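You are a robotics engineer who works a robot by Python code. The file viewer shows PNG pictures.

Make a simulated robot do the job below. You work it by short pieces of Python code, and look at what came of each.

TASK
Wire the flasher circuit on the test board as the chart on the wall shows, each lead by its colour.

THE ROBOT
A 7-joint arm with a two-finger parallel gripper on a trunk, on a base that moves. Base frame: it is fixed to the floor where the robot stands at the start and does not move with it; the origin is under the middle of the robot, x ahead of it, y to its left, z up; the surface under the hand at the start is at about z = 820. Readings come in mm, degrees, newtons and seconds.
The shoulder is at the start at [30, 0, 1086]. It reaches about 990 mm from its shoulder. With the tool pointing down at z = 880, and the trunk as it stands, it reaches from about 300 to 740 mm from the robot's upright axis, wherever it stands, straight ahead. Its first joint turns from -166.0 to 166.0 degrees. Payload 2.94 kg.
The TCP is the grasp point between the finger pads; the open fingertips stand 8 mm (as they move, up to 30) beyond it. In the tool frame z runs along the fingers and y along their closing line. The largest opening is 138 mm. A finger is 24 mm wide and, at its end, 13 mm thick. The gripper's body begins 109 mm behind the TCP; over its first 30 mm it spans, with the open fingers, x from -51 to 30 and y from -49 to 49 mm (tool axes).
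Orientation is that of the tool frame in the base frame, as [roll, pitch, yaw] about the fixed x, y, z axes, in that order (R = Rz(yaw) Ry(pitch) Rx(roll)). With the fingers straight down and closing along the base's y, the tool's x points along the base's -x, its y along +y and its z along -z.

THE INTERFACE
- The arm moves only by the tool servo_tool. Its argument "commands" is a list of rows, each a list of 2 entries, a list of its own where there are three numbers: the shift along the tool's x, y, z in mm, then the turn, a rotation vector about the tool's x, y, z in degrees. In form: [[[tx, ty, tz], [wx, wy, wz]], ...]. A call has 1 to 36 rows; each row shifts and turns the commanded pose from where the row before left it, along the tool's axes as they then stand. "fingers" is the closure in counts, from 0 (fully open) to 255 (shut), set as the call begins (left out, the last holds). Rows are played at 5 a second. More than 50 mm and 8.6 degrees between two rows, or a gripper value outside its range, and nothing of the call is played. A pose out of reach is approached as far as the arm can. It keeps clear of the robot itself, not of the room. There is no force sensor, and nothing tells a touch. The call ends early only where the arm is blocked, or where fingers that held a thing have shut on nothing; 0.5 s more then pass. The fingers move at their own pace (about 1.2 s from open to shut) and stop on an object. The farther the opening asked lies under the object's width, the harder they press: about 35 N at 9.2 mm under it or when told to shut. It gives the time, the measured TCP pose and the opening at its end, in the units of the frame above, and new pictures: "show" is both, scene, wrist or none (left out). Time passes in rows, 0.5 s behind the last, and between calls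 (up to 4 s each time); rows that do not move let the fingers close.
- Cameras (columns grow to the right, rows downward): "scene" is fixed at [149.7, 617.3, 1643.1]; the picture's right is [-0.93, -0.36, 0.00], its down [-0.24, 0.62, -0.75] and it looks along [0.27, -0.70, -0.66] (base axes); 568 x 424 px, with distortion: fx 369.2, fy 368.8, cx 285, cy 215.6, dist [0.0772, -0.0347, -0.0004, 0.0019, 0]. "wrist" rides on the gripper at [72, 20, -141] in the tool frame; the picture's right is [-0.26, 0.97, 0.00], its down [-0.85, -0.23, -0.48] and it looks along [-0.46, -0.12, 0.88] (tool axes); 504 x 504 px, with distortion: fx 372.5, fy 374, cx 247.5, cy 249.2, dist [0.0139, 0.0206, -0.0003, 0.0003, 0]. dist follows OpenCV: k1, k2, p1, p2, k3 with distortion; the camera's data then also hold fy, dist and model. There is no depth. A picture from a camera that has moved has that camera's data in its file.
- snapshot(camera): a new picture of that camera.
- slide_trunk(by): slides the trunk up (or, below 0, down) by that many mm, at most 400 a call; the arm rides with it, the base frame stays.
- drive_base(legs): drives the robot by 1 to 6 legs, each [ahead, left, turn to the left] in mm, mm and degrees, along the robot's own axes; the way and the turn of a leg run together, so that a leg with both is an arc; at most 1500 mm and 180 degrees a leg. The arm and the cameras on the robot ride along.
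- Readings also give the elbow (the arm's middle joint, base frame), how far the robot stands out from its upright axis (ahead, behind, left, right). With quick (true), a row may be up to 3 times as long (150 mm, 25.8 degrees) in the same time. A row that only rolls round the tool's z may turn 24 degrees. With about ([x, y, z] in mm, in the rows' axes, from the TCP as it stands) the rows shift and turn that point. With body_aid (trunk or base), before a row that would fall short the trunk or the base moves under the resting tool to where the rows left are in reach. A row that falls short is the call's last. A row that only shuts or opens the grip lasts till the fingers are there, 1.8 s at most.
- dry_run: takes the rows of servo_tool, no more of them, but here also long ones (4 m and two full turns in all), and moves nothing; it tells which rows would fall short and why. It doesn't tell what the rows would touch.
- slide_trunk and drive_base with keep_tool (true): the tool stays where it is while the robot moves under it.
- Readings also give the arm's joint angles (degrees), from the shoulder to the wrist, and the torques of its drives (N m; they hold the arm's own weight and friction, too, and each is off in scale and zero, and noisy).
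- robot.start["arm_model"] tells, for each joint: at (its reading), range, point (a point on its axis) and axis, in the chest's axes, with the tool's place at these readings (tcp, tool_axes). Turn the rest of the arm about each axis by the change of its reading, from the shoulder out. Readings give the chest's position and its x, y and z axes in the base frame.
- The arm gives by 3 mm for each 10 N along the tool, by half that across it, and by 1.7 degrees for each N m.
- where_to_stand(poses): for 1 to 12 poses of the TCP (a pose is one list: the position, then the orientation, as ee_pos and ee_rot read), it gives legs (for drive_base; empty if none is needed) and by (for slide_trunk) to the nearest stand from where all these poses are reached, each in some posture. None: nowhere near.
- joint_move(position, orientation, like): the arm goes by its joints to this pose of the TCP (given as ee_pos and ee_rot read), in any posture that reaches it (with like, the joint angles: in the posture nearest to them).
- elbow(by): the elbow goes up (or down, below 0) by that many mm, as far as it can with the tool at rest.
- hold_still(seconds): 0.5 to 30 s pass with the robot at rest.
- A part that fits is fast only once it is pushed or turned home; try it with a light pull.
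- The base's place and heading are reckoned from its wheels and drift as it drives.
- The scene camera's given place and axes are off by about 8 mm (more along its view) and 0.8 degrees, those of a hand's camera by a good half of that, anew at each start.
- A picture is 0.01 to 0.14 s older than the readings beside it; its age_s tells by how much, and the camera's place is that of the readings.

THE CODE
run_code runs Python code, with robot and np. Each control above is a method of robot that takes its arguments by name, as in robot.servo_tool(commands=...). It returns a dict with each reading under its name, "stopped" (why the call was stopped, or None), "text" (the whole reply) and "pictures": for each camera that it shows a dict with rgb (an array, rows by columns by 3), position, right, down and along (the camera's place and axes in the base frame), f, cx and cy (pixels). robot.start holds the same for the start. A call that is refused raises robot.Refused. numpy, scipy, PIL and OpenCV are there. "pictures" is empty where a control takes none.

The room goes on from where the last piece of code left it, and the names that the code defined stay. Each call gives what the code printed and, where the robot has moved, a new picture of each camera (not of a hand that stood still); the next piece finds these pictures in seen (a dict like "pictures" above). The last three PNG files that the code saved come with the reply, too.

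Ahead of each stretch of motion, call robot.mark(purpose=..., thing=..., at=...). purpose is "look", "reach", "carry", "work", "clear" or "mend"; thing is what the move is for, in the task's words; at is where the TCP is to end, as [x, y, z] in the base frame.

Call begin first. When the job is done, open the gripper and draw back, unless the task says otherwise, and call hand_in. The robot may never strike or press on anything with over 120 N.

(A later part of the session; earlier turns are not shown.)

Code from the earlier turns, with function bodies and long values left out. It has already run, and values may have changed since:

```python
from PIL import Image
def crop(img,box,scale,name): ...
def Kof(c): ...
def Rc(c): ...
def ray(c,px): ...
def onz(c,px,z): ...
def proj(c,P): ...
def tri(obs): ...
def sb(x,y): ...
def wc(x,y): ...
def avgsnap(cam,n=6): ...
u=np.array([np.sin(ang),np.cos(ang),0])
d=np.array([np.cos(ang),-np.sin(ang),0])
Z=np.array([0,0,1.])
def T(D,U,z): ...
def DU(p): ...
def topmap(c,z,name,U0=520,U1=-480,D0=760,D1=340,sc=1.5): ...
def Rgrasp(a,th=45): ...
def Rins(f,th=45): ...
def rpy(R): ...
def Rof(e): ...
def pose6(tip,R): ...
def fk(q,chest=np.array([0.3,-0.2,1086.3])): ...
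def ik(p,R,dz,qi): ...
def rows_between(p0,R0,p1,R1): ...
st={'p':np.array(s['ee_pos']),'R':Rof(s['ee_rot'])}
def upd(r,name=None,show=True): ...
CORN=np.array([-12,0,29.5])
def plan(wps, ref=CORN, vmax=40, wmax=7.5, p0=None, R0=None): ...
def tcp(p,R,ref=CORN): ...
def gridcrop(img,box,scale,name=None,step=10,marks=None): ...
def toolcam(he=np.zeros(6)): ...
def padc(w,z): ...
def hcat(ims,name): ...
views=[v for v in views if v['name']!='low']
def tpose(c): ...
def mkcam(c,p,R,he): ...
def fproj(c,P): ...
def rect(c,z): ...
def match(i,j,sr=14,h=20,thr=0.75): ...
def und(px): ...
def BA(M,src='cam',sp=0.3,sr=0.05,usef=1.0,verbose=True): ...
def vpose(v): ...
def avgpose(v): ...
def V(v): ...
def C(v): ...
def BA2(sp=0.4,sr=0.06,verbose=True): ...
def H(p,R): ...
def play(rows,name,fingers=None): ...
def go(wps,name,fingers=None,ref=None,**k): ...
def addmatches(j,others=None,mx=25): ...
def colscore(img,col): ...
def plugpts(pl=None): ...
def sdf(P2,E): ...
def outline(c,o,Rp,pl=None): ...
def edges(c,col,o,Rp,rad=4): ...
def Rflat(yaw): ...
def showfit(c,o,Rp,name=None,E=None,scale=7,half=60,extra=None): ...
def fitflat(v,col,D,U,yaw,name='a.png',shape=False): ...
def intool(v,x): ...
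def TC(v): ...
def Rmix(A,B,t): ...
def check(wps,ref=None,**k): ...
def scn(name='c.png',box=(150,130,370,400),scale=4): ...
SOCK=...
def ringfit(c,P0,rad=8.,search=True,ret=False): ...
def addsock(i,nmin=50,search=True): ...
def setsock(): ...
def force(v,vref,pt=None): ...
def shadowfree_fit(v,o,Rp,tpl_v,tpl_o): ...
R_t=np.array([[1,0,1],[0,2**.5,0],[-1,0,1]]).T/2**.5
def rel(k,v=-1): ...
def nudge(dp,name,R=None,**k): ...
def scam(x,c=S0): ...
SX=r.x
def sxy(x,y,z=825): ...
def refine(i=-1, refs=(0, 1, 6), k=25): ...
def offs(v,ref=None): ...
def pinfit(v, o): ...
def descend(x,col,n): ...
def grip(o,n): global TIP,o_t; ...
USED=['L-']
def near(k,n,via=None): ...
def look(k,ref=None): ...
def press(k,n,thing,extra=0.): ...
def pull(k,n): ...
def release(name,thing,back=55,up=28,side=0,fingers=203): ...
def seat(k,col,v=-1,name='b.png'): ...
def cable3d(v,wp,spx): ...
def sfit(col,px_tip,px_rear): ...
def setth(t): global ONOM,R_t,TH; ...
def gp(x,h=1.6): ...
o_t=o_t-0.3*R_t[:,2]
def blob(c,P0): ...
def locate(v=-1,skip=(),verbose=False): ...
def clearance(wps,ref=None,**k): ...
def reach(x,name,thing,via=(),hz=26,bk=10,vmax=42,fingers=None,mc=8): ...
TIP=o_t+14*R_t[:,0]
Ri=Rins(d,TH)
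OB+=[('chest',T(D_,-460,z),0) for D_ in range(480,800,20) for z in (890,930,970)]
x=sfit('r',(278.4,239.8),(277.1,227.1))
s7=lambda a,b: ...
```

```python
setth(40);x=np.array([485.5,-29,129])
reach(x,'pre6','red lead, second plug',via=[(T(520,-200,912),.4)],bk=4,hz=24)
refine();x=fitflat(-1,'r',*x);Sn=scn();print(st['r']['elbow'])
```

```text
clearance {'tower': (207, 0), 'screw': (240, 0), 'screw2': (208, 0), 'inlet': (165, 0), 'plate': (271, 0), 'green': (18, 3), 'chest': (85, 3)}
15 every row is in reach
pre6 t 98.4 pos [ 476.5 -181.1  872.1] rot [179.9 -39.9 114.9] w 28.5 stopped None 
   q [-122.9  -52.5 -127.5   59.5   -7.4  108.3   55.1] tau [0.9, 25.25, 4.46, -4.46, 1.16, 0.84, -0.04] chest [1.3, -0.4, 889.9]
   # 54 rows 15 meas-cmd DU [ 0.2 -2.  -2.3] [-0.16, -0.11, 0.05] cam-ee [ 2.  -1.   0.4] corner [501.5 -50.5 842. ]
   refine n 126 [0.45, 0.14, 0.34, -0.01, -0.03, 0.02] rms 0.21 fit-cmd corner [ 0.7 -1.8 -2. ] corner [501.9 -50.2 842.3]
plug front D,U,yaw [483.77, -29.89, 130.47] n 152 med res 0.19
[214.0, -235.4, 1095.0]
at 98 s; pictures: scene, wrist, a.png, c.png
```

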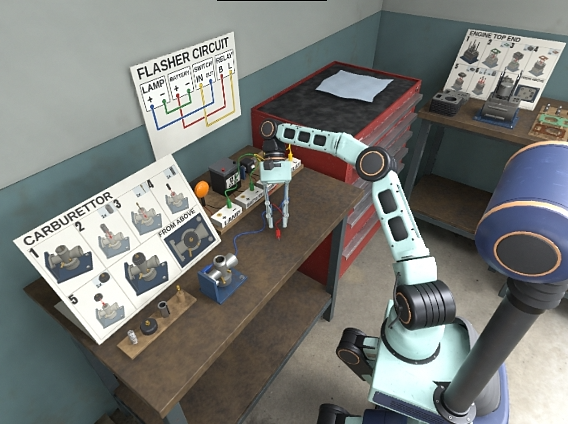

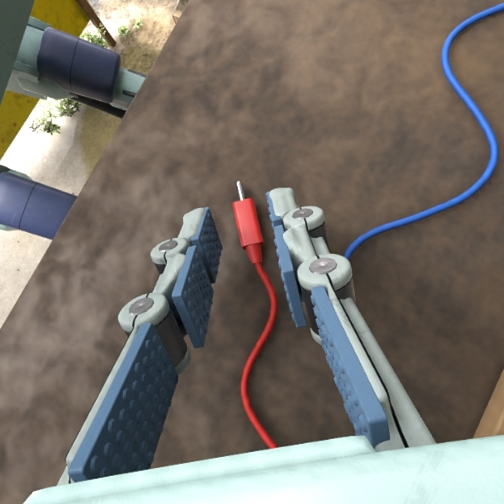

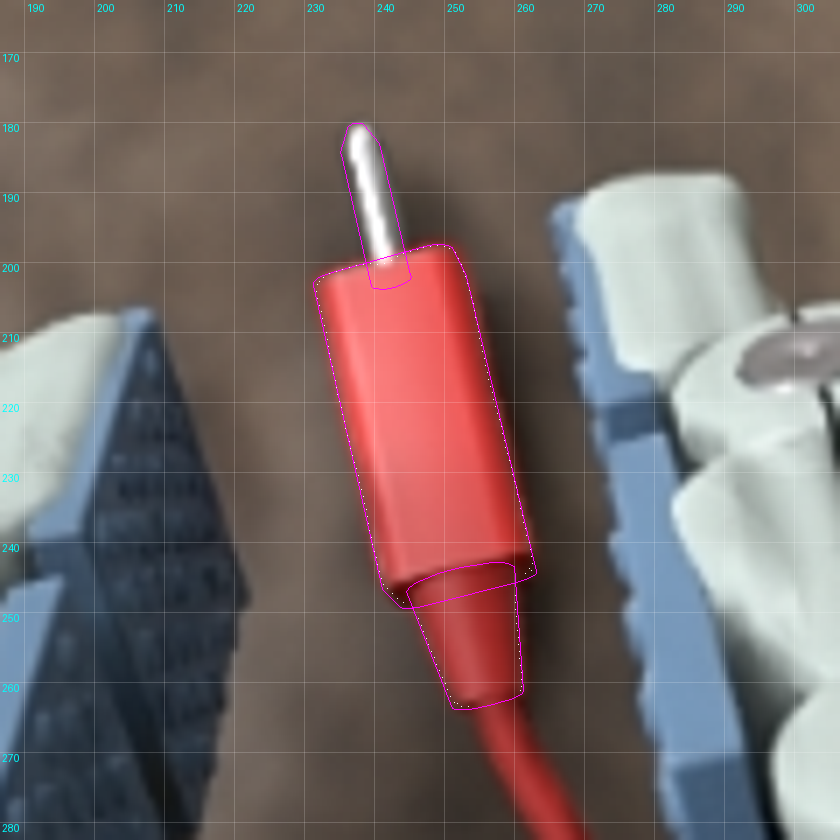

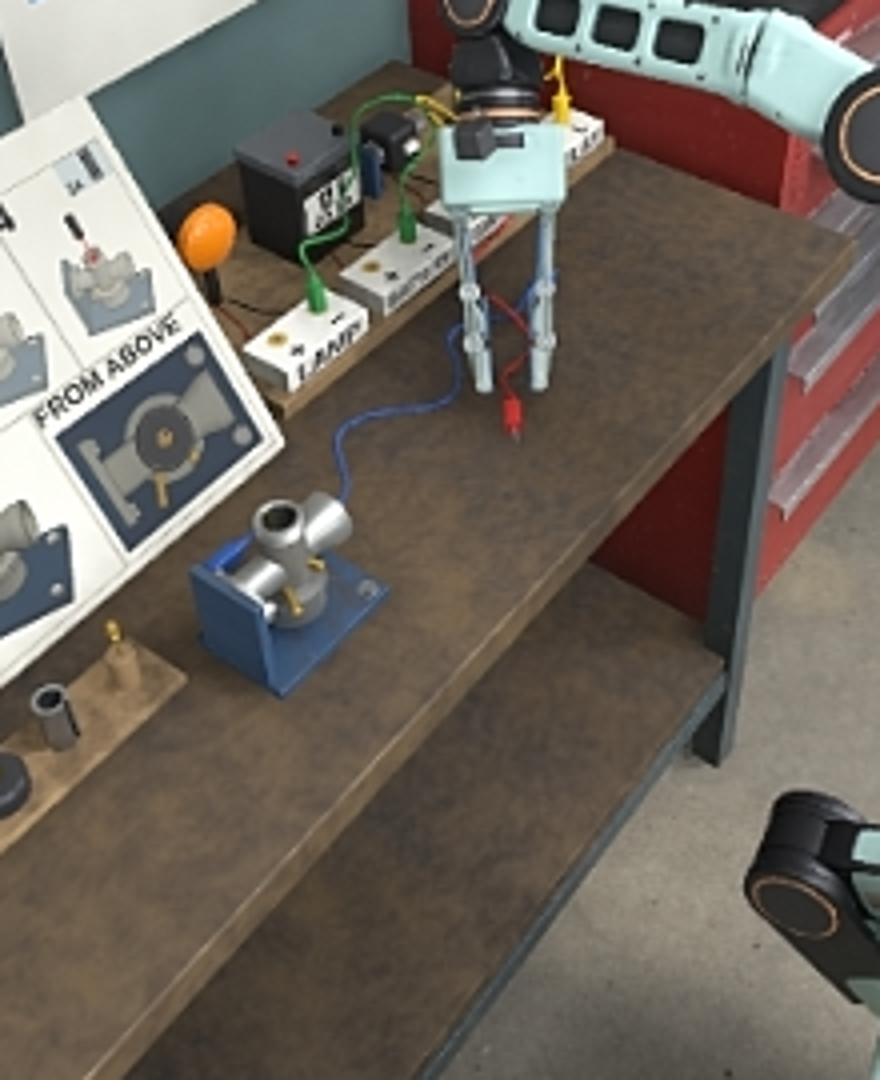

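```python
def descend(x,col,n):
    p,R,a=gp(x)
    go([(p-offs(-1),R)],'at%d'%n,vmax=12);refine();x2=fitflat(-1,col,*x,name='b.png');o,Rt=intool(-1,x2);print('in tool',o,np.round(Rt[:,0],3).tolist());return x2,o,Rt
x,o,Rt=descend(x,'r',6)
if abs(o[1])<2.5 and np.linalg.norm((o-ONOM)[[0,2]])<2: grip(o,6)
```

```text
at6 t 99.4 pos [ 475.6 -174.9  851.3] rot [-179.8  -39.9  116.1] w 28.5 stopped None 
   q [-122.3  -53.1 -127.2   63.    -8.5  105.6   54. ] tau [1.46, 25.05, 4.5, -4.66, 1.05, 0.81, -0.06] chest [1.5, -0.4, 889.9]
   # 55 rows 3 meas-cmd DU [ 0.7 -0.8 -1.9] [-0.13, 0.09, -0.05] cam-ee [-0.8 -0.2 -1.1] corner [497.4 -44.9 820.4]
   refine n 114 [-0.53, -0.89, -0.39, 0.03, -0.05, -0.05] rms 0.24 fit-cmd corner [ 0.4 -1.8 -2.3] corner [497.1 -45.8 820. ]
plug front D,U,yaw [483.76, -29.89, 130.58] n 171 med res 0.35
in tool [ 6.9  0.2 39.2] [0.767, -0.004, 0.642]
grip6 t 100.1 pos [ 475.5 -174.9  851.3] rot [-179.8  -39.9  116.1] w 11.3 stopped None 
   q [-122.3  -53.1 -127.2   63.    -8.5  105.6   54. ] tau [1.14, 24.11, 4.62, -4.43, 1.05, 0.88, -0.12] chest [1.5, -0.4, 889.9]
   # 56 rows 1 meas-cmd DU [ 0.6 -0.8 -1.9] [-0.14, 0.09, -0.06] cam-ee [-0.7 -0.3 -1.1] corner [497.3 -44.9 820.4]
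at 100 s; pictures: scene, wrist, b.png, a.png
```

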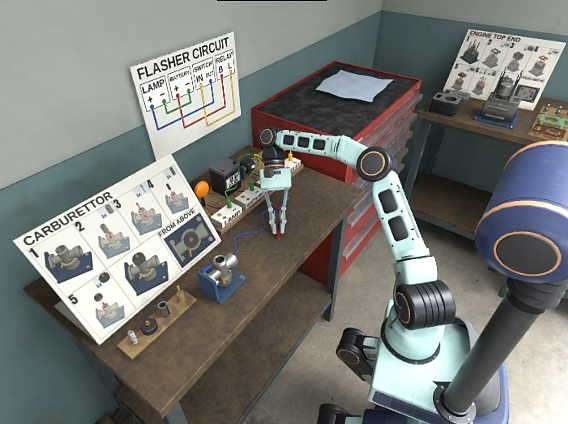

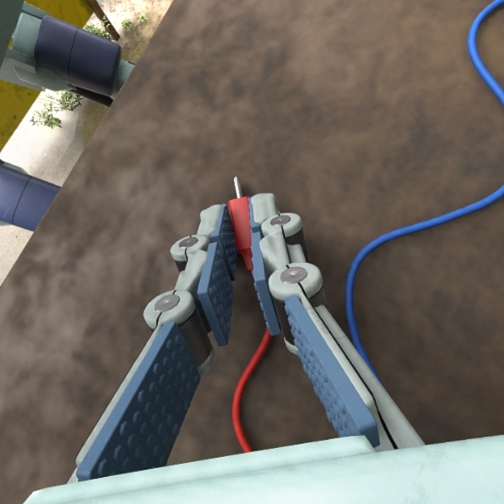

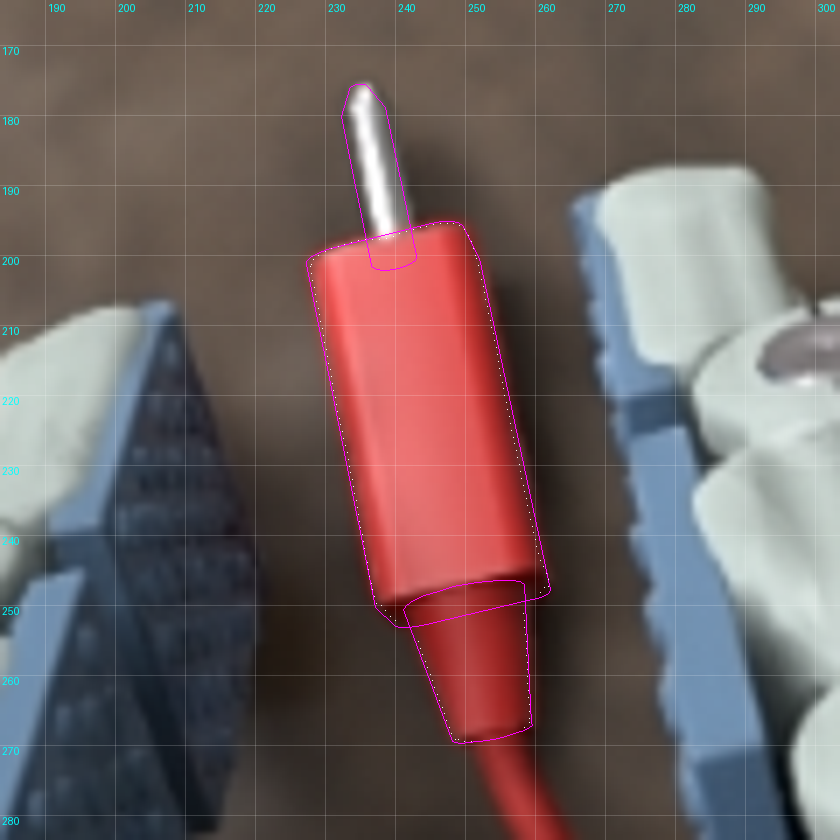

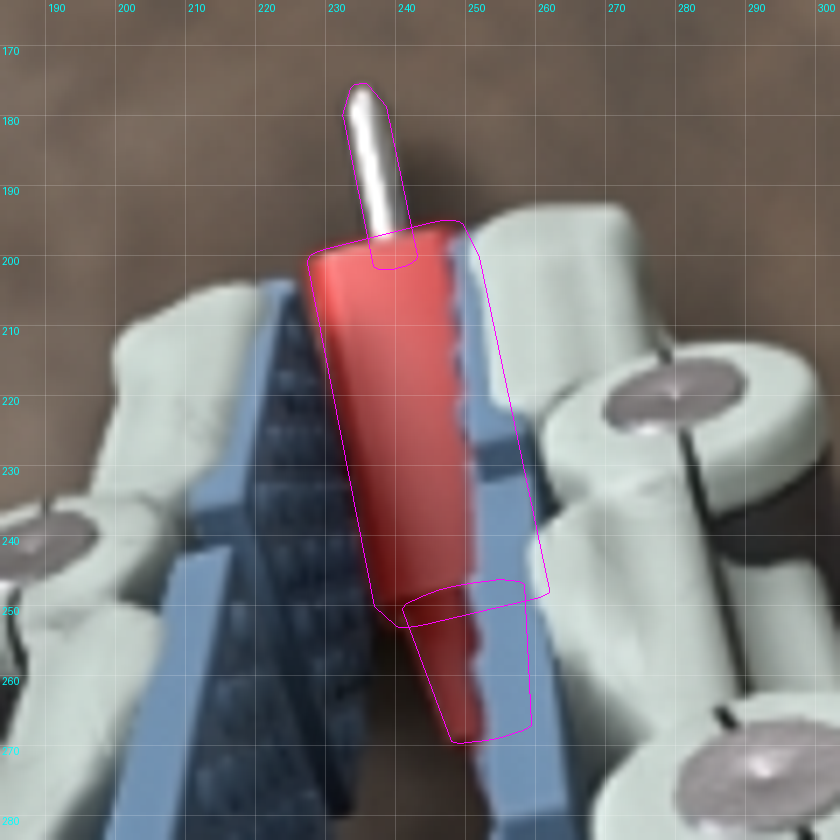

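```python
o_t=o_t-0.3*R_t[:,0];TIP=o_t+14*R_t[:,0]
Ri=Rins(d,TH)
robot.mark(purpose='carry',thing='red lead to BATTERY +',at=tcp(SOCK['B+']+2*Z,Ri,TIP))
R0=st['cmd'][:3,:3]
w=[(T(490,-35,858),Rmix(R0,Ri,.14)),(T(560,-75,900),Rmix(R0,Ri,.7)),(T(635,-90,890),Ri)]
if clearance(w,ref=TIP,vmax=28)>8 and check(w+[(SOCK['B+']-30*Z,Ri)],ref=TIP,vmax=28): go(w,'carry6',ref=TIP,vmax=28);locate(skip=USED)
Sn=scn(box=(200,115,350,235),scale=7)
```

```text
clearance {'tower': (208, 0), 'screw': (241, 0), 'screw2': (209, 0), 'inlet': (166, 0), 'plate': (272, 0), 'green': (28, 3), 'chest': (222, 3)}
17 every row is in reach
carry6 t 103.5 pos [ 567.7 -239.2  932.9] rot [-179.8   50.1  165.9] w 11.3 stopped None 
   q [ -80.9  -16.4 -100.2  114.5  -27.7   13.7   11. ] tau [1.16, 7.76, 2.91, -6.93, 0.01, -1.19, -0.12] chest [1.5, -0.4, 889.9]
   # 57 rows 15 meas-cmd DU [-0.3 -2.  -1.6] [-0.07, -0.08, -0.09] cam-ee [-0.5 -1.3 -0.6] corner [639.4 -92.3 922.9]
   locate {'L+': 0.15, 'B+': 0.15, 'OUT': 0.15} [-0.11, 0.45, -0.31, -0.06, 0.02, 0.01] cost 1.1 fit-cmd tip [-0.4 -1.7 -1.9]
at 104 s; pictures: scene, wrist, c.png
```

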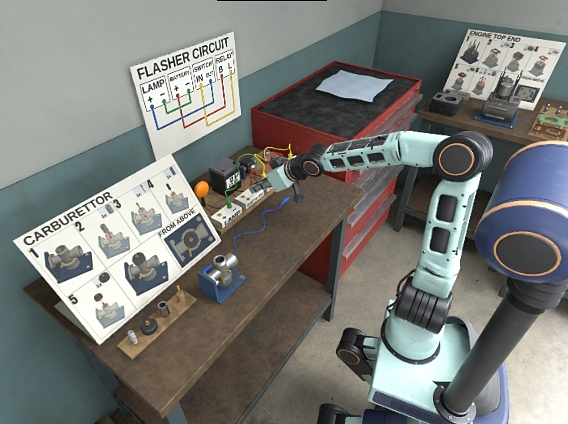

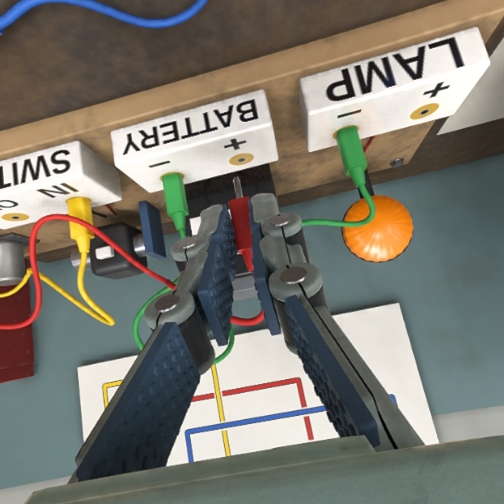

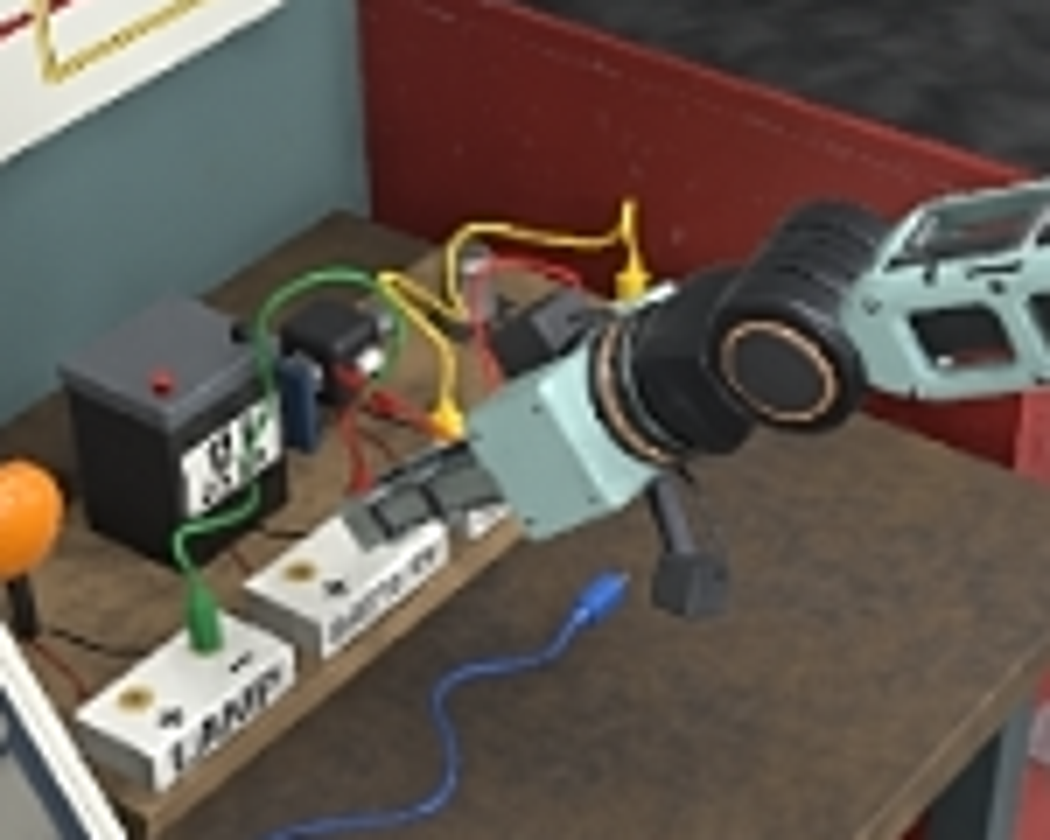

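```python
near('B+',6);Image.open('a.png').save('b.png')
if np.linalg.norm(rel('B+')[:2])<1.5: press('B+',6,'red plug into BATTERY +',extra=0.5)
```

```text
near6 t 105.0 pos [ 610.4 -248.3  906.7] rot [-179.8   50.1  165.9] w 11.3 stopped None 
   q [-104.6  -19.9 -122.6  109.3  -35.7   11.6   18.9] tau [1.37, 14.58, 2.91, -6.55, 0.06, -1.1, -0.1] chest [1.5, -0.4, 889.9]
   # 58 rows 5 meas-cmd DU [ 0.4 -0.3 -1.4] [-0.09, -0.08, -0.05] cam-ee [-0.1  0.4 -1.4] corner [683.  -89.7 896.3]
   locate {'L+': 0.15, 'B+': 0.15} [-0.55, -0.1, -0.23, -0.01, 0.01, 0.01] cost 0.6 fit-cmd tip [-0.  -0.6 -1.6]
   rel [-0.4 -1.1 -2.8] 
in6a t 105.9 pos [ 609.  -249.   899.4] rot [-179.9   50.3  165.6] w 11.3 stopped None 
   q [-106.   -19.9 -124.7  110.1  -36.6    9.9   19.8] tau [0.51, 13.31, 2.39, -5.46, -0.11, -0.63, -0.04] chest [1.3, -0.3, 890.0]
   # 59 rows 3 meas-cmd DU [ 0.  -1.   1.1] [-0.09, -0.31, -0.17] cam-ee [ 0.5 -1.3  0.4] corner [682.4 -91.5 890. ]
   locate {'L+': 0.15} [-0.42, 0.51, -1.04, -0.02, 0.01, 0.02] cost 2.0 fit-cmd tip [-0.3 -0.7  0.2]
   rel [0.1 0.1 4.2] ('F', array([-1.8,  0.2,  3.6]))
in6b t 107.1 pos [ 607.5 -248.9  888.1] rot [-179.6   52.   166. ] w 11.3 stopped None 
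   q [-111.2  -19.1 -131.6  112.2  -38.9    4.6   22.7] tau [0.11, 2.23, 0.41, 1.27, 0.07, 3.43, -0.07] chest [-2.5, 1.2, 890.1]
   # 60 rows 5 meas-cmd DU [-1.2 -0.8 12.6] [-0.61, -1.88, -0.04] cam-ee [ 1.3 -0.4 -0. ] corner [681.5 -91.2 879.4]
   locate {'L+': 0.15} [-0.05, 0.07, -0.1, -0.0, 0.0, 0.0] cost 0.0 fit-cmd tip [ 0.2 -0.8 13.4]
   rel [-0.5  0.2 14.1] ('F', array([-5.5,  1.2, 23.8]))
pull6 t 108.1 pos [ 610.9 -248.5  889.3] rot [-179.9   50.   165.8] w 11.3 stopped None 
   q [-107.9  -20.1 -127.   110.6  -37.6    8.9   20.8] tau [1.82, 15.98, 3.11, -7.54, 0.02, -1.43, -0.13] chest [0.4, 0.1, 889.1]
   # 61 rows 4 meas-cmd DU [ 1.1  0.3 -3.9] [0.02, -0.0, -0.05] cam-ee [-0.5 -0.3  0.5] corner [683.4 -90.2 879.8]
   locate {'L+': 0.15} [-0.16, -0.38, -0.95, -0.02, 0.01, -0.0] cost 1.4 fit-cmd tip [ 1.  -0.2 -4.8]
   rel [-1.2 -0.5 14.4] ('F', array([ 1.6,  0.3, -3.1]))
HOLDS
at 108 s; pictures: scene, wrist, b.png, a.png
```

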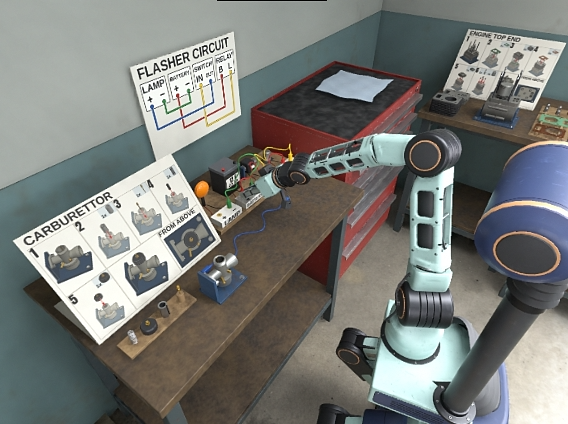

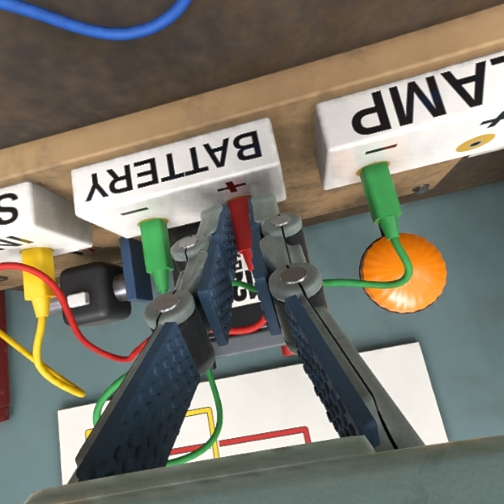

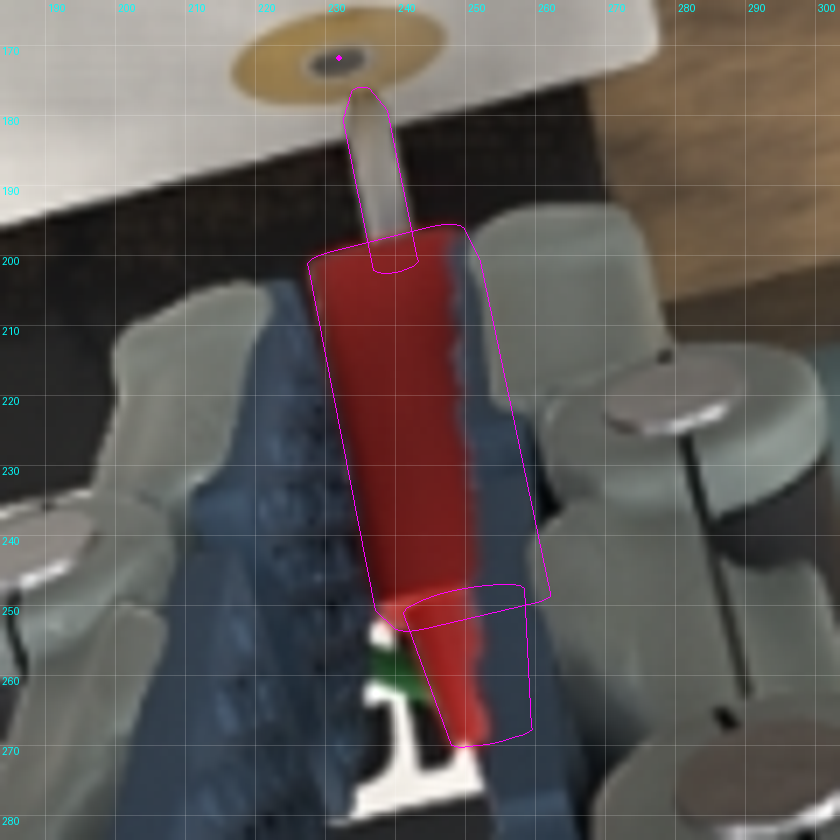

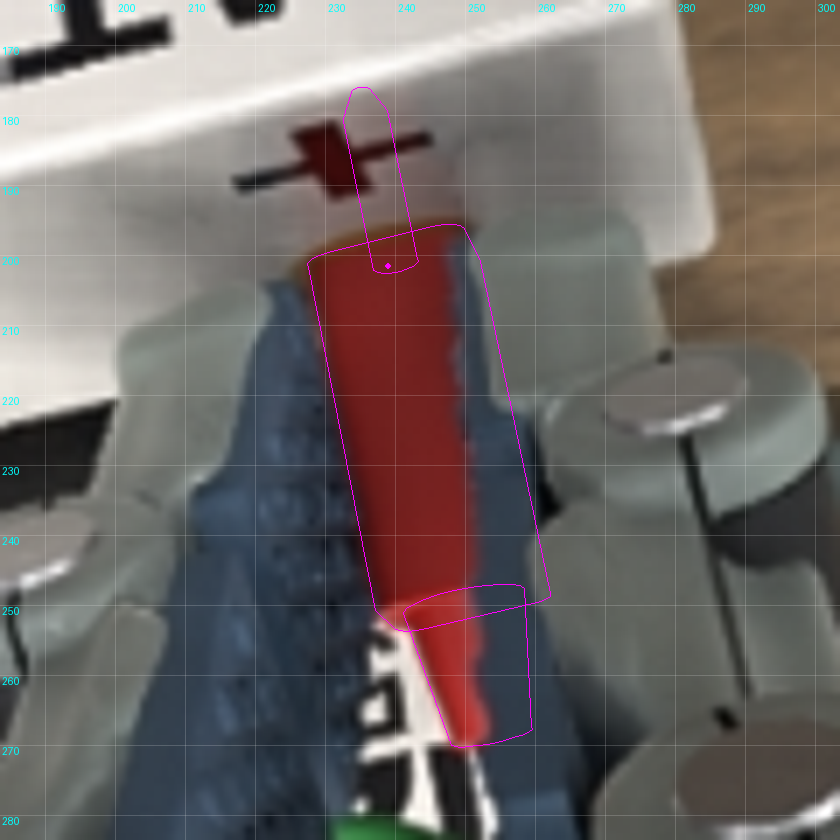

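```python
USED.append('B+')
release('clr6','red plug in BATTERY +',back=80,up=22);seat('B+','r')
Sn=scn(box=(200,125,320,235),scale=8)
gridcrop(views[-1]['cam']['rgb'],(0,150,330,420),3,'a.png',step=25)
```

```text
clr6 t 110.4 pos [ 531.3 -230.3  913.6] rot [-179.6   50.2  166.2] w 28.3 stopped None 
   q [-64.5 -15.8 -86.2 122.6 -28.4   9.7  11. ] tau [0.81, 4.01, 2.65, -6.55, -0.05, -1.12, -0.07] chest [0.0, 0.3, 889.4]
   # 62 rows 7 meas-cmd DU [-0.5 -1.6 -1.9] [-0.24, -0.13, 0.13] cam-ee [-0.4 -0.  -0.3] corner [601.9 -92.  903.8]
   locate {'L+': 0.15, 'OUT': 0.15} [-0.41, -0.09, 0.83, -0.03, -0.0, -0.01] cost 1.3 fit-cmd tip [-0.7 -1.9 -1. ]
seat B+ side,height,turn [-0.24, -0.06, -1.81] 118
at 110 s; pictures: scene, wrist, b.png, c.png, a.png
```

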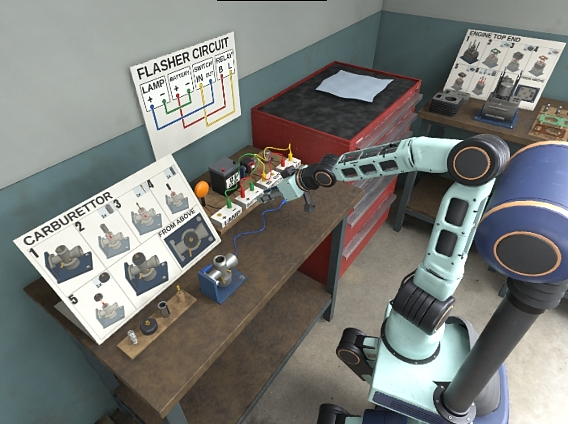

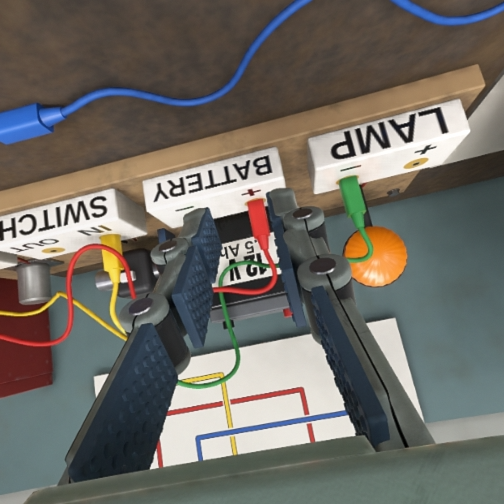

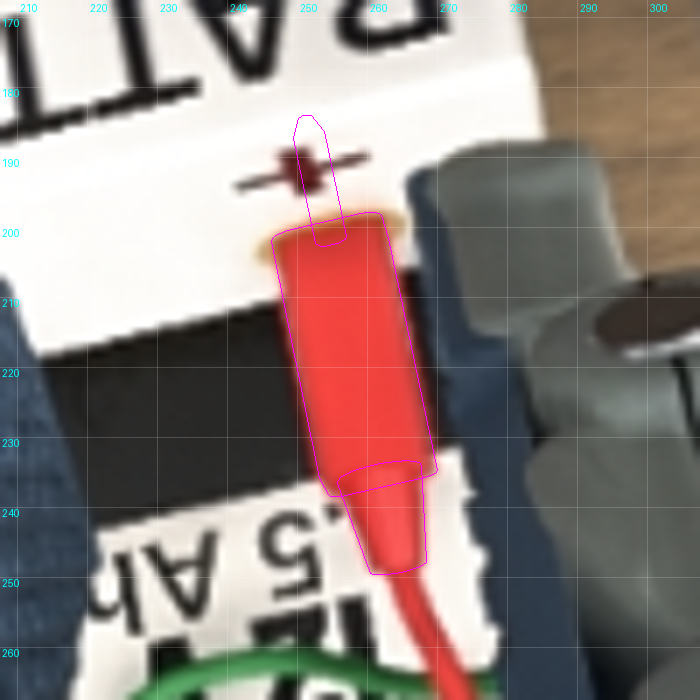

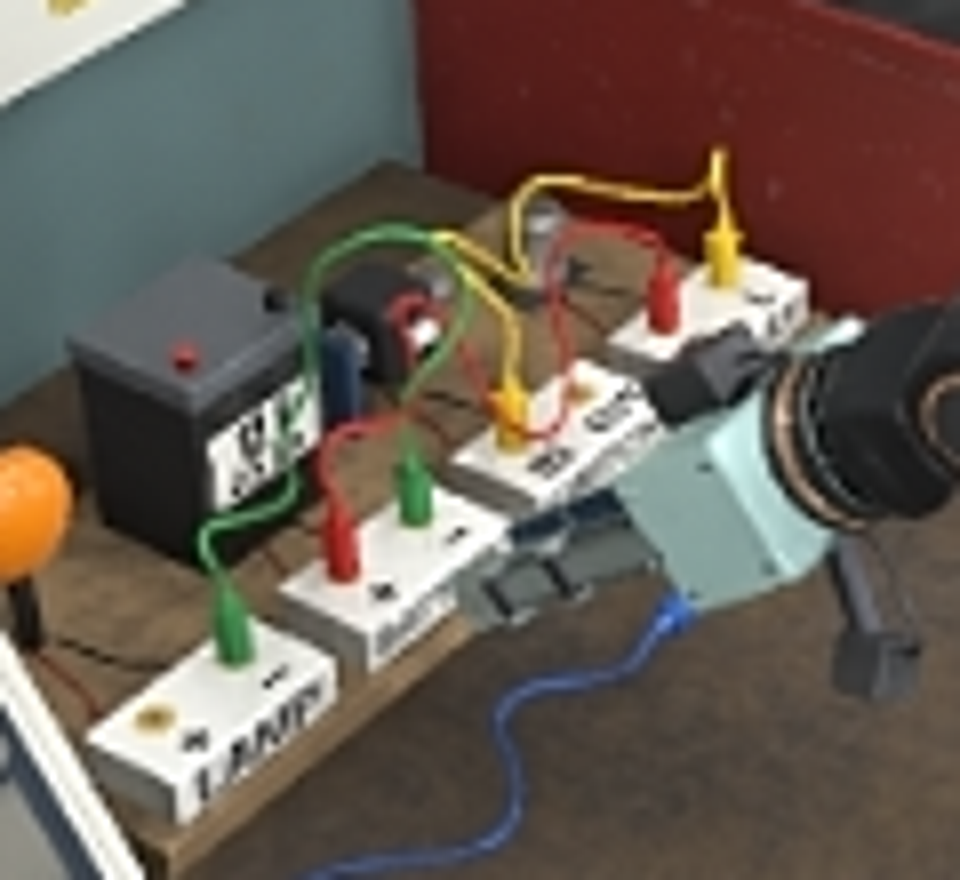

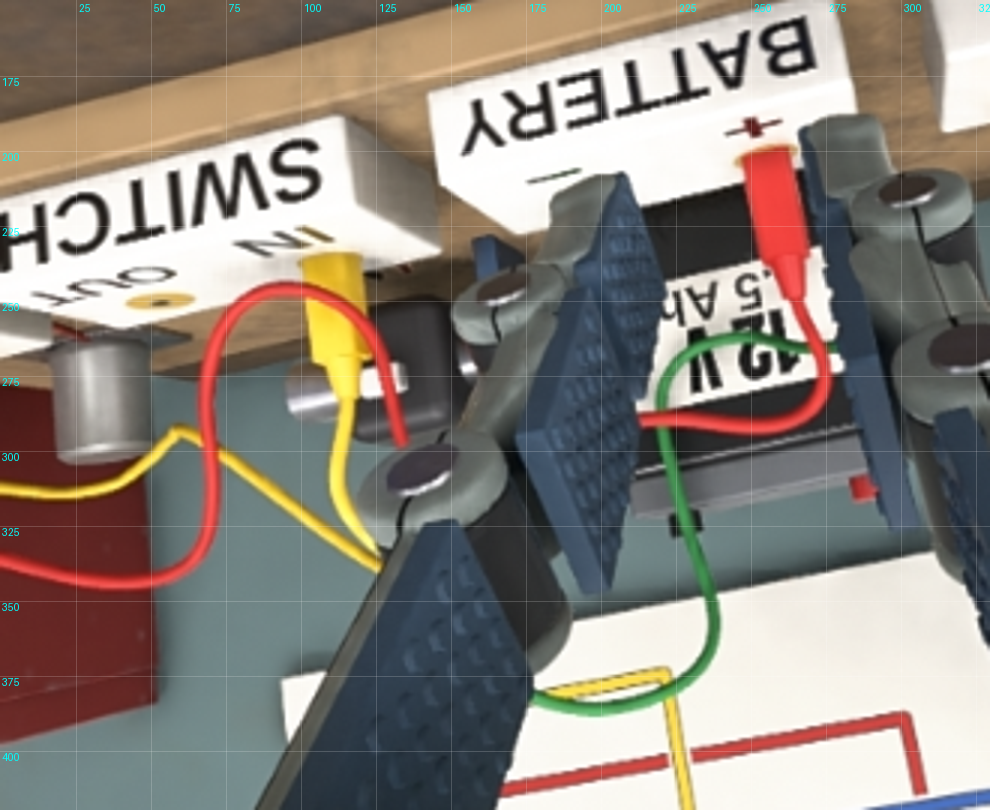

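```python
s8=lambda a,b:(200+(a+.5)/8-.5,125+(b+.5)/8-.5)
cable3d(-1,[(1,336),(35,343),(62,338),(69,315),(68,285),(76,255),(95,246),(122,259),(133,295)],[s8(*a) for a in [(660,245),(640,232),(600,227),(570,235),(556,260),(556,310),(568,365),(566,405),(545,432),(520,430),(495,410),(472,360),(450,320),(420,298),(398,305)]])
xb1=fitflat(22,'b',572,-207,-90,name='a.png');xb2=fitflat(23,'b',575,212.7,89.3,name='b.png')
for nm,(pa,pb) in {'chart corner':((416,192),(221,241.5))}.items(): print(nm,*[f(v) for f,v in zip((DU,str),tri([(C(23),pa),(scam(SX),pb)]))])
# top right corner of the stand, on the plane U=80
o_,d_=ray(scam(SX),(171,153.5));print(DU(o_+d_*(80-o_@u)/(d_@u)))
```

```text
(1, 336) [([683.0, -310.0, 915.0], np.float64(0.1))]
(35, 343) [([690.0, -287.0, 926.0], np.float64(0.2))]
(62, 338) [([690.0, -264.0, 926.0], np.float64(0.0))]
(69, 315) [([687.0, -254.0, 910.0], np.float64(0.1))]
(68, 285) [([676.0, -246.0, 889.0], np.float64(0.0))]
(76, 255) [([665.0, -229.0, 870.0], np.float64(0.2)), ([794.0, -309.0, 829.0], np.float64(2.9))]
(95, 246) [([663.0, -213.0, 868.0], np.float64(0.2)), ([727.0, -249.0, 847.0], np.float64(0.2)), ([838.0, -315.0, 812.0], np.float64(2.7))]
(122, 259) [([658.0, -190.0, 884.0], np.float64(0.0)), ([682.0, -202.0, 877.0], np.float64(0.0))]
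(133, 295) [([623.0, -169.0, 916.0], np.float64(0.1)), ([704.0, -208.0, 903.0], np.float64(0.1)), ([750.0, -229.0, 896.0], np.float64(0.0))]
plug front D,U,yaw [571.35, -205.61, -90.22] n 209 med res 0.23
plug front D,U,yaw [574.75, 211.96, 89.36] n 128 med res 0.14
chart corner [623.4  85.8 817. ] [0.6, 0.6]
[ 777.4   80.  1077.2]
at 110 s; pictures: a.png, b.png
```

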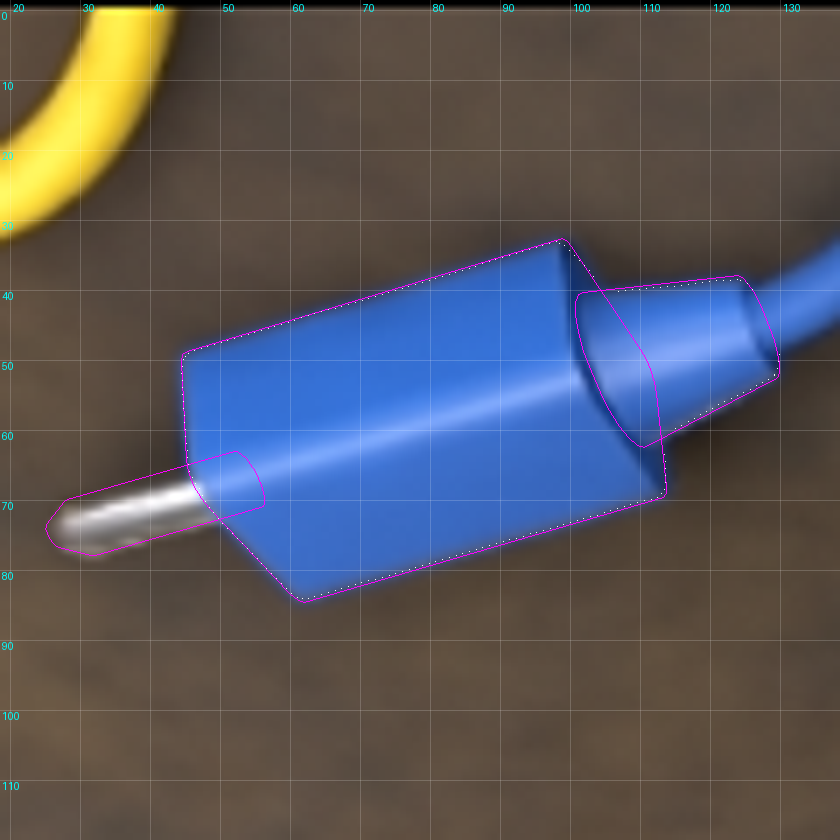

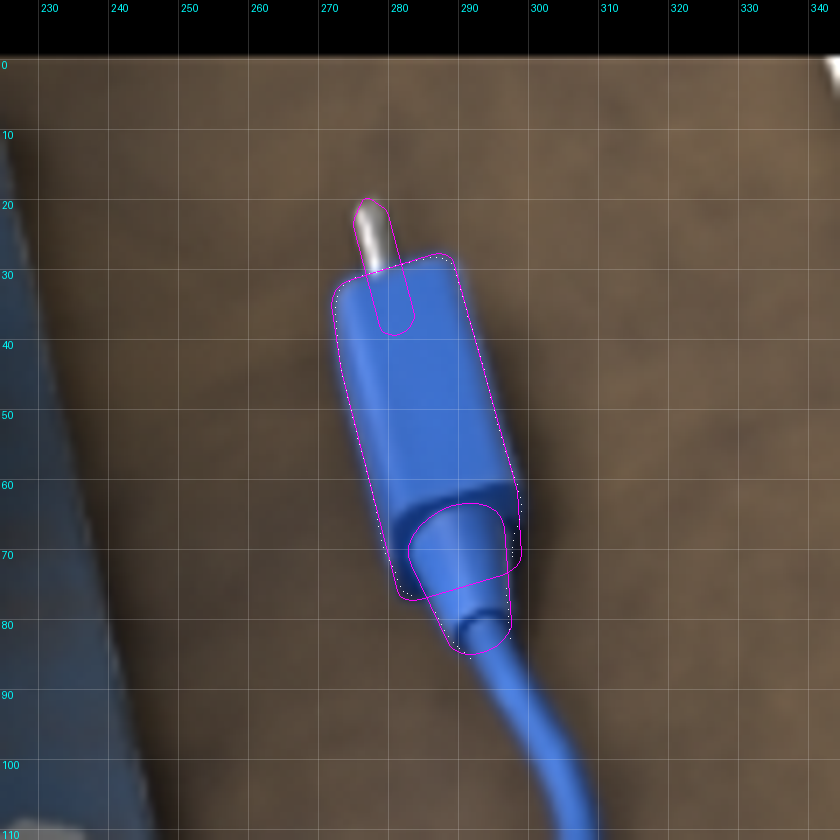

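```python
OB+=[('stand',T(623+0.58*h,U_,819+h),0) for h in range(0,270,15) for U_ in range(82,400,15)]
OB+=[('cbase',T(544,U_,824),0) for U_ in range(148,262,8)]
OB+=[('plugs',SOCK[k]+h*Z,8) for k in USED for h in (10,30,50)]
setth(46);p,R,a=gp(xb2);R0=st['cmd'][:3,:3];Ri=Rins(d,TH)
w=[(T(570,40,905),Rmix(R0,R,.6)),(T(575,140,885),R),(p+26*Z-14*a,R),(p,R)];clearance(w,vmax=15);check(w,vmax=42)
def longcheck(w):
    p_,R_=st['cmd'][:3,3],st['cmd'][:3,:3];rows=[]
    for q,Rq in w: q=q-Rq@CORN;rows.append(rows_between(p_,R_,q,Rq));p_,R_=q,Rq
    print(robot.dry_run(commands=rows)['text'])
p1,R1,a1=gp(xb1)
longcheck(w+[(T(575,140,885),R),(T(590,40,920),Rmix(R,Ri,.6)),(T(640,25,920),Ri),(T(683,25,865),Ri),(T(600,25,905),Ri),(p1+26*Z,R1),(p1,R1),(T(620,-280,910),Ri),(T(682,-255,865),Ri)])
```

```text
clearance {'tower': (21, 1), 'screw': (74, 1), 'screw2': (53, 1), 'inlet': (4, 1), 'plate': (49, 0), 'green': (58, 3), 'chest': (309, 3), 'stand': (21, 0), 'cbase': (3, 0), 'plugs': (52, 3)}
20 every row is in reach
every row is in reach
at 110 s; pictures: scene, wrist
```

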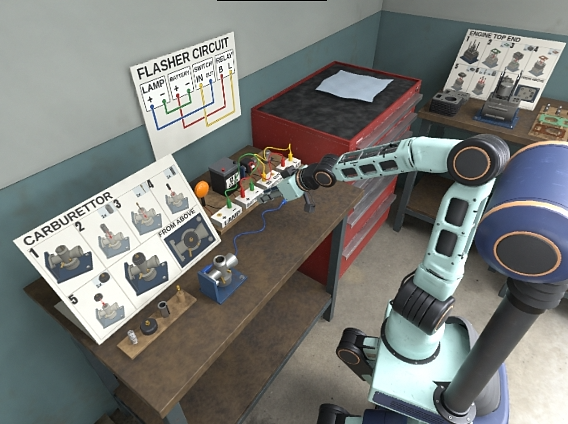

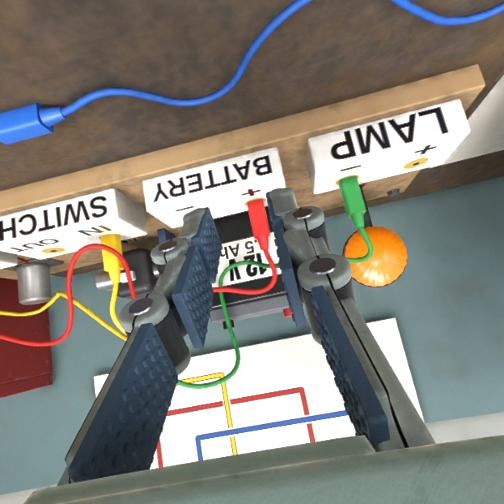

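```python
for px in [(108,62),(187,62)]:
    o_,d_=ray(C(23),px);print('inlet rim',DU(o_+d_*(160-o_@u)/(d_@u)))
w=[(T(572,40,905),Rmix(R0,R,.65)),(T(580,135,885),R),(p+26*Z-14*a+3*d,R)]
clearance(w,vmax=15);assert check(w,vmax=40)
robot.mark(purpose='reach',thing='blue lead',at=tcp(p,R));go(w,'pre7',vmax=40,fingers=213)
refine(refs=(1,2,6,23));x=fitflat(-1,'b',*xb2);Sn=scn()
```

```text
inlet rim [485.5 160.  894.2]
inlet rim [520.2 160.  880.4]
clearance {'tower': (28, 0), 'screw': (84, 0), 'screw2': (58, 1), 'inlet': (9, 1), 'plate': (62, 0), 'green': (58, 3), 'chest': (308, 3), 'stand': (30, 0), 'cbase': (23, 0), 'plugs': (53, 3)}
19 every row is in reach
pre7 t 114.7 pos [599.9  17.7 873.8] rot [180.  -45.9  75.1] w 22.6 stopped None 
   q [-125.3  -44.2 -120.8   84.1    9.5   62.3   93.9] tau [1.46, 21.0, 5.28, -4.83, 1.32, 0.01, -0.13] chest [0.9, -0.5, 889.8]
   # 63 rows 19 meas-cmd DU [-1.1 -0.7 -1.5] [-0.15, 0.1, 0.06] cam-ee [-1.7  0.1  0.3] corner [576.2 177.9 844.8]
   refine n 27 [0.02, 0.35, -0.64, -0.0, -0.01, -0.01] rms 0.35 fit-cmd corner [-1.2 -0.4 -2.1] corner [576.2 178.3 844.2]
plug front D,U,yaw [574.49, 211.93, 89.9] n 147 med res 0.34
at 115 s; pictures: scene, wrist, a.png, c.png
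```

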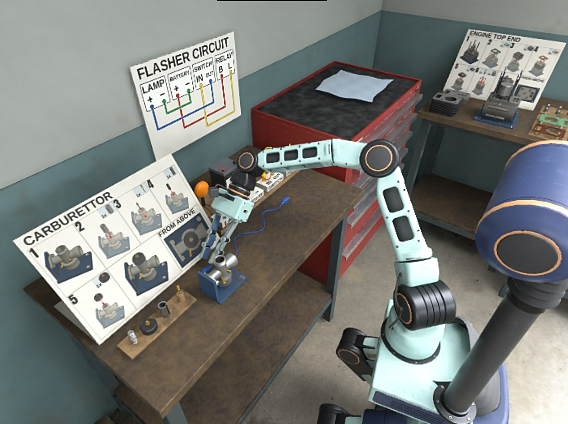

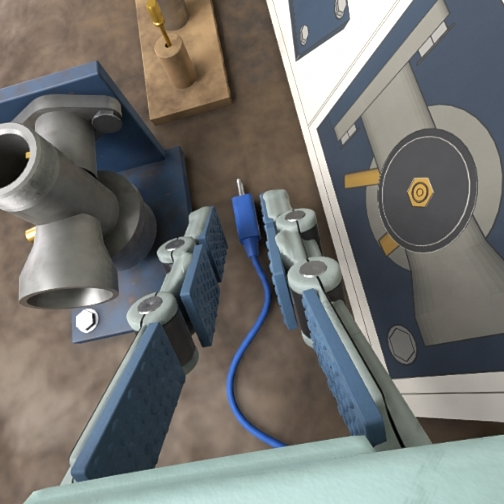

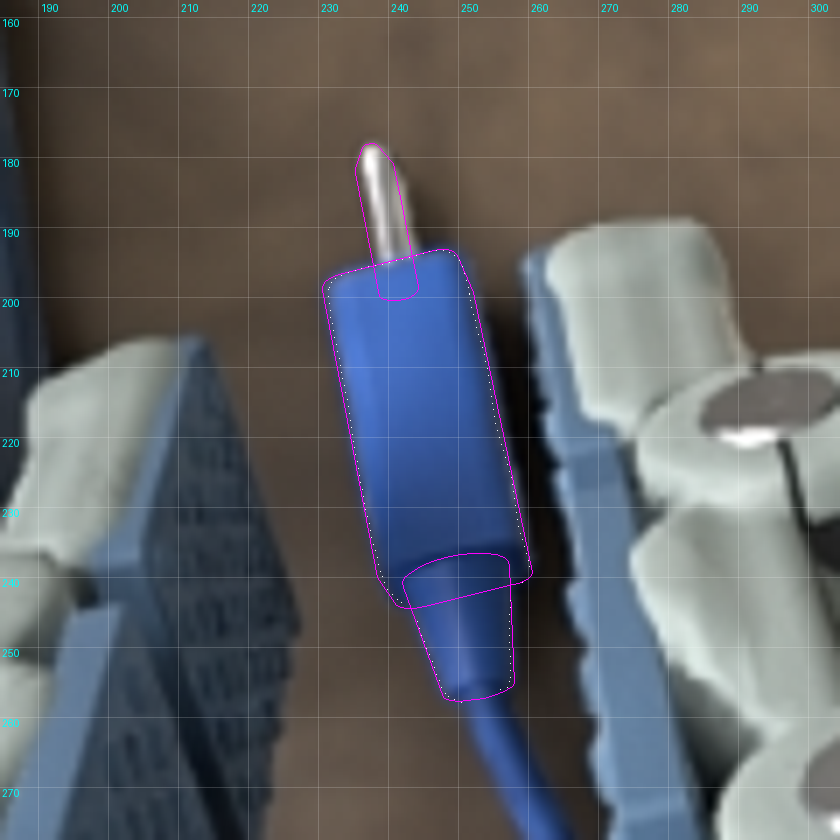

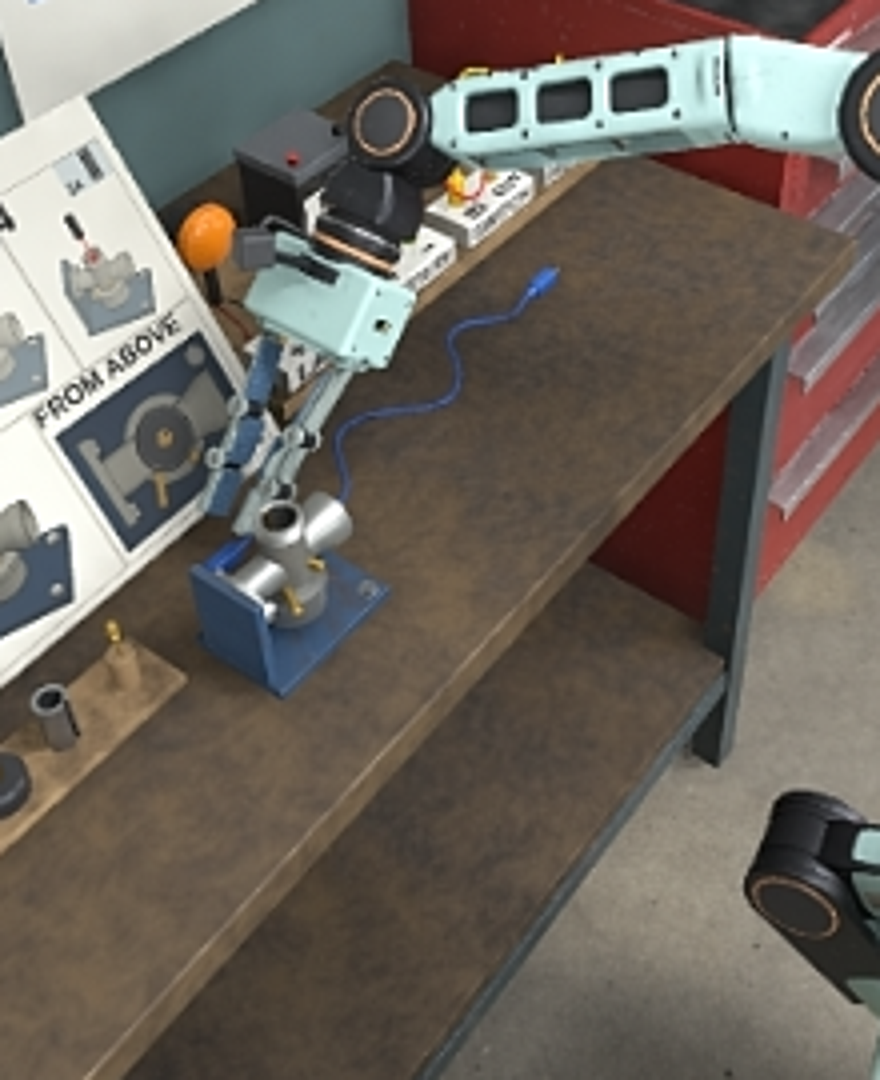

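```python
e=DU(onz(C(-1),(189,185),819));print('base edge',e)
def descend(x,col,n,refs=(0,1,6)):
    p,R,a=gp(x)
    go([(p-offs(-1),R)],'at%d'%n,vmax=12);refine(refs=refs);x2=fitflat(-1,col,*x,name='b.png');o,Rt=intool(-1,x2);print('in tool',o,np.round(Rt[:,0],3).tolist());return x2,o,Rt
if e[0]<548:
    x,o,Rt=descend(x,'b',7,refs=(1,2,6,23,63))
    if abs(o[1])<2.5 and np.linalg.norm((o-ONOM)[[0,2]])<2: grip(o,7)
```

```text
base edge [542.4 233.6 819. ]
at7 t 115.9 pos [601.5  32.3 850.8] rot [179.9 -45.8  75.9] w 22.6 stopped None 
   q [-127.3  -45.4 -122.5   85.9    9.8   59.1   92.4] tau [1.41, 21.12, 5.27, -4.74, 1.26, 0.04, -0.14] chest [1.0, -0.5, 889.8]
   # 64 rows 4 meas-cmd DU [-0.1 -0.7 -1.8] [-0.18, 0.05, 0.11] cam-ee [ 1.2 -1.1 -2. ] corner [575.6 192.3 820.6]
   refine n 50 [0.44, 0.35, -0.24, -0.0, -0.03, -0.06] rms 0.33 fit-cmd corner [ 0.3 -0.3 -2.1] corner [576.  192.7 820.4]
plug front D,U,yaw [574.63, 211.93, 89.75] n 164 med res 0.43
in tool [ 4.5 -1.3 40.3] [0.697, 0.003, 0.717]
grip7 t 116.6 pos [601.4  32.3 850.8] rot [179.9 -45.8  75.9] w 11.4 stopped None 
   q [-127.3  -45.4 -122.5   85.9    9.8   59.1   92.4] tau [1.22, 19.9, 5.18, -5.21, 1.19, 0.15, -0.1] chest [1.0, -0.5, 889.8]
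   # 65 rows 1 meas-cmd DU [-0.1 -0.7 -1.8] [-0.18, 0.05, 0.1] cam-ee [ 1.3 -1.1 -2. ] corner [575.6 192.3 820.6]
at 117 s; pictures: scene, wrist, b.png, a.png
```

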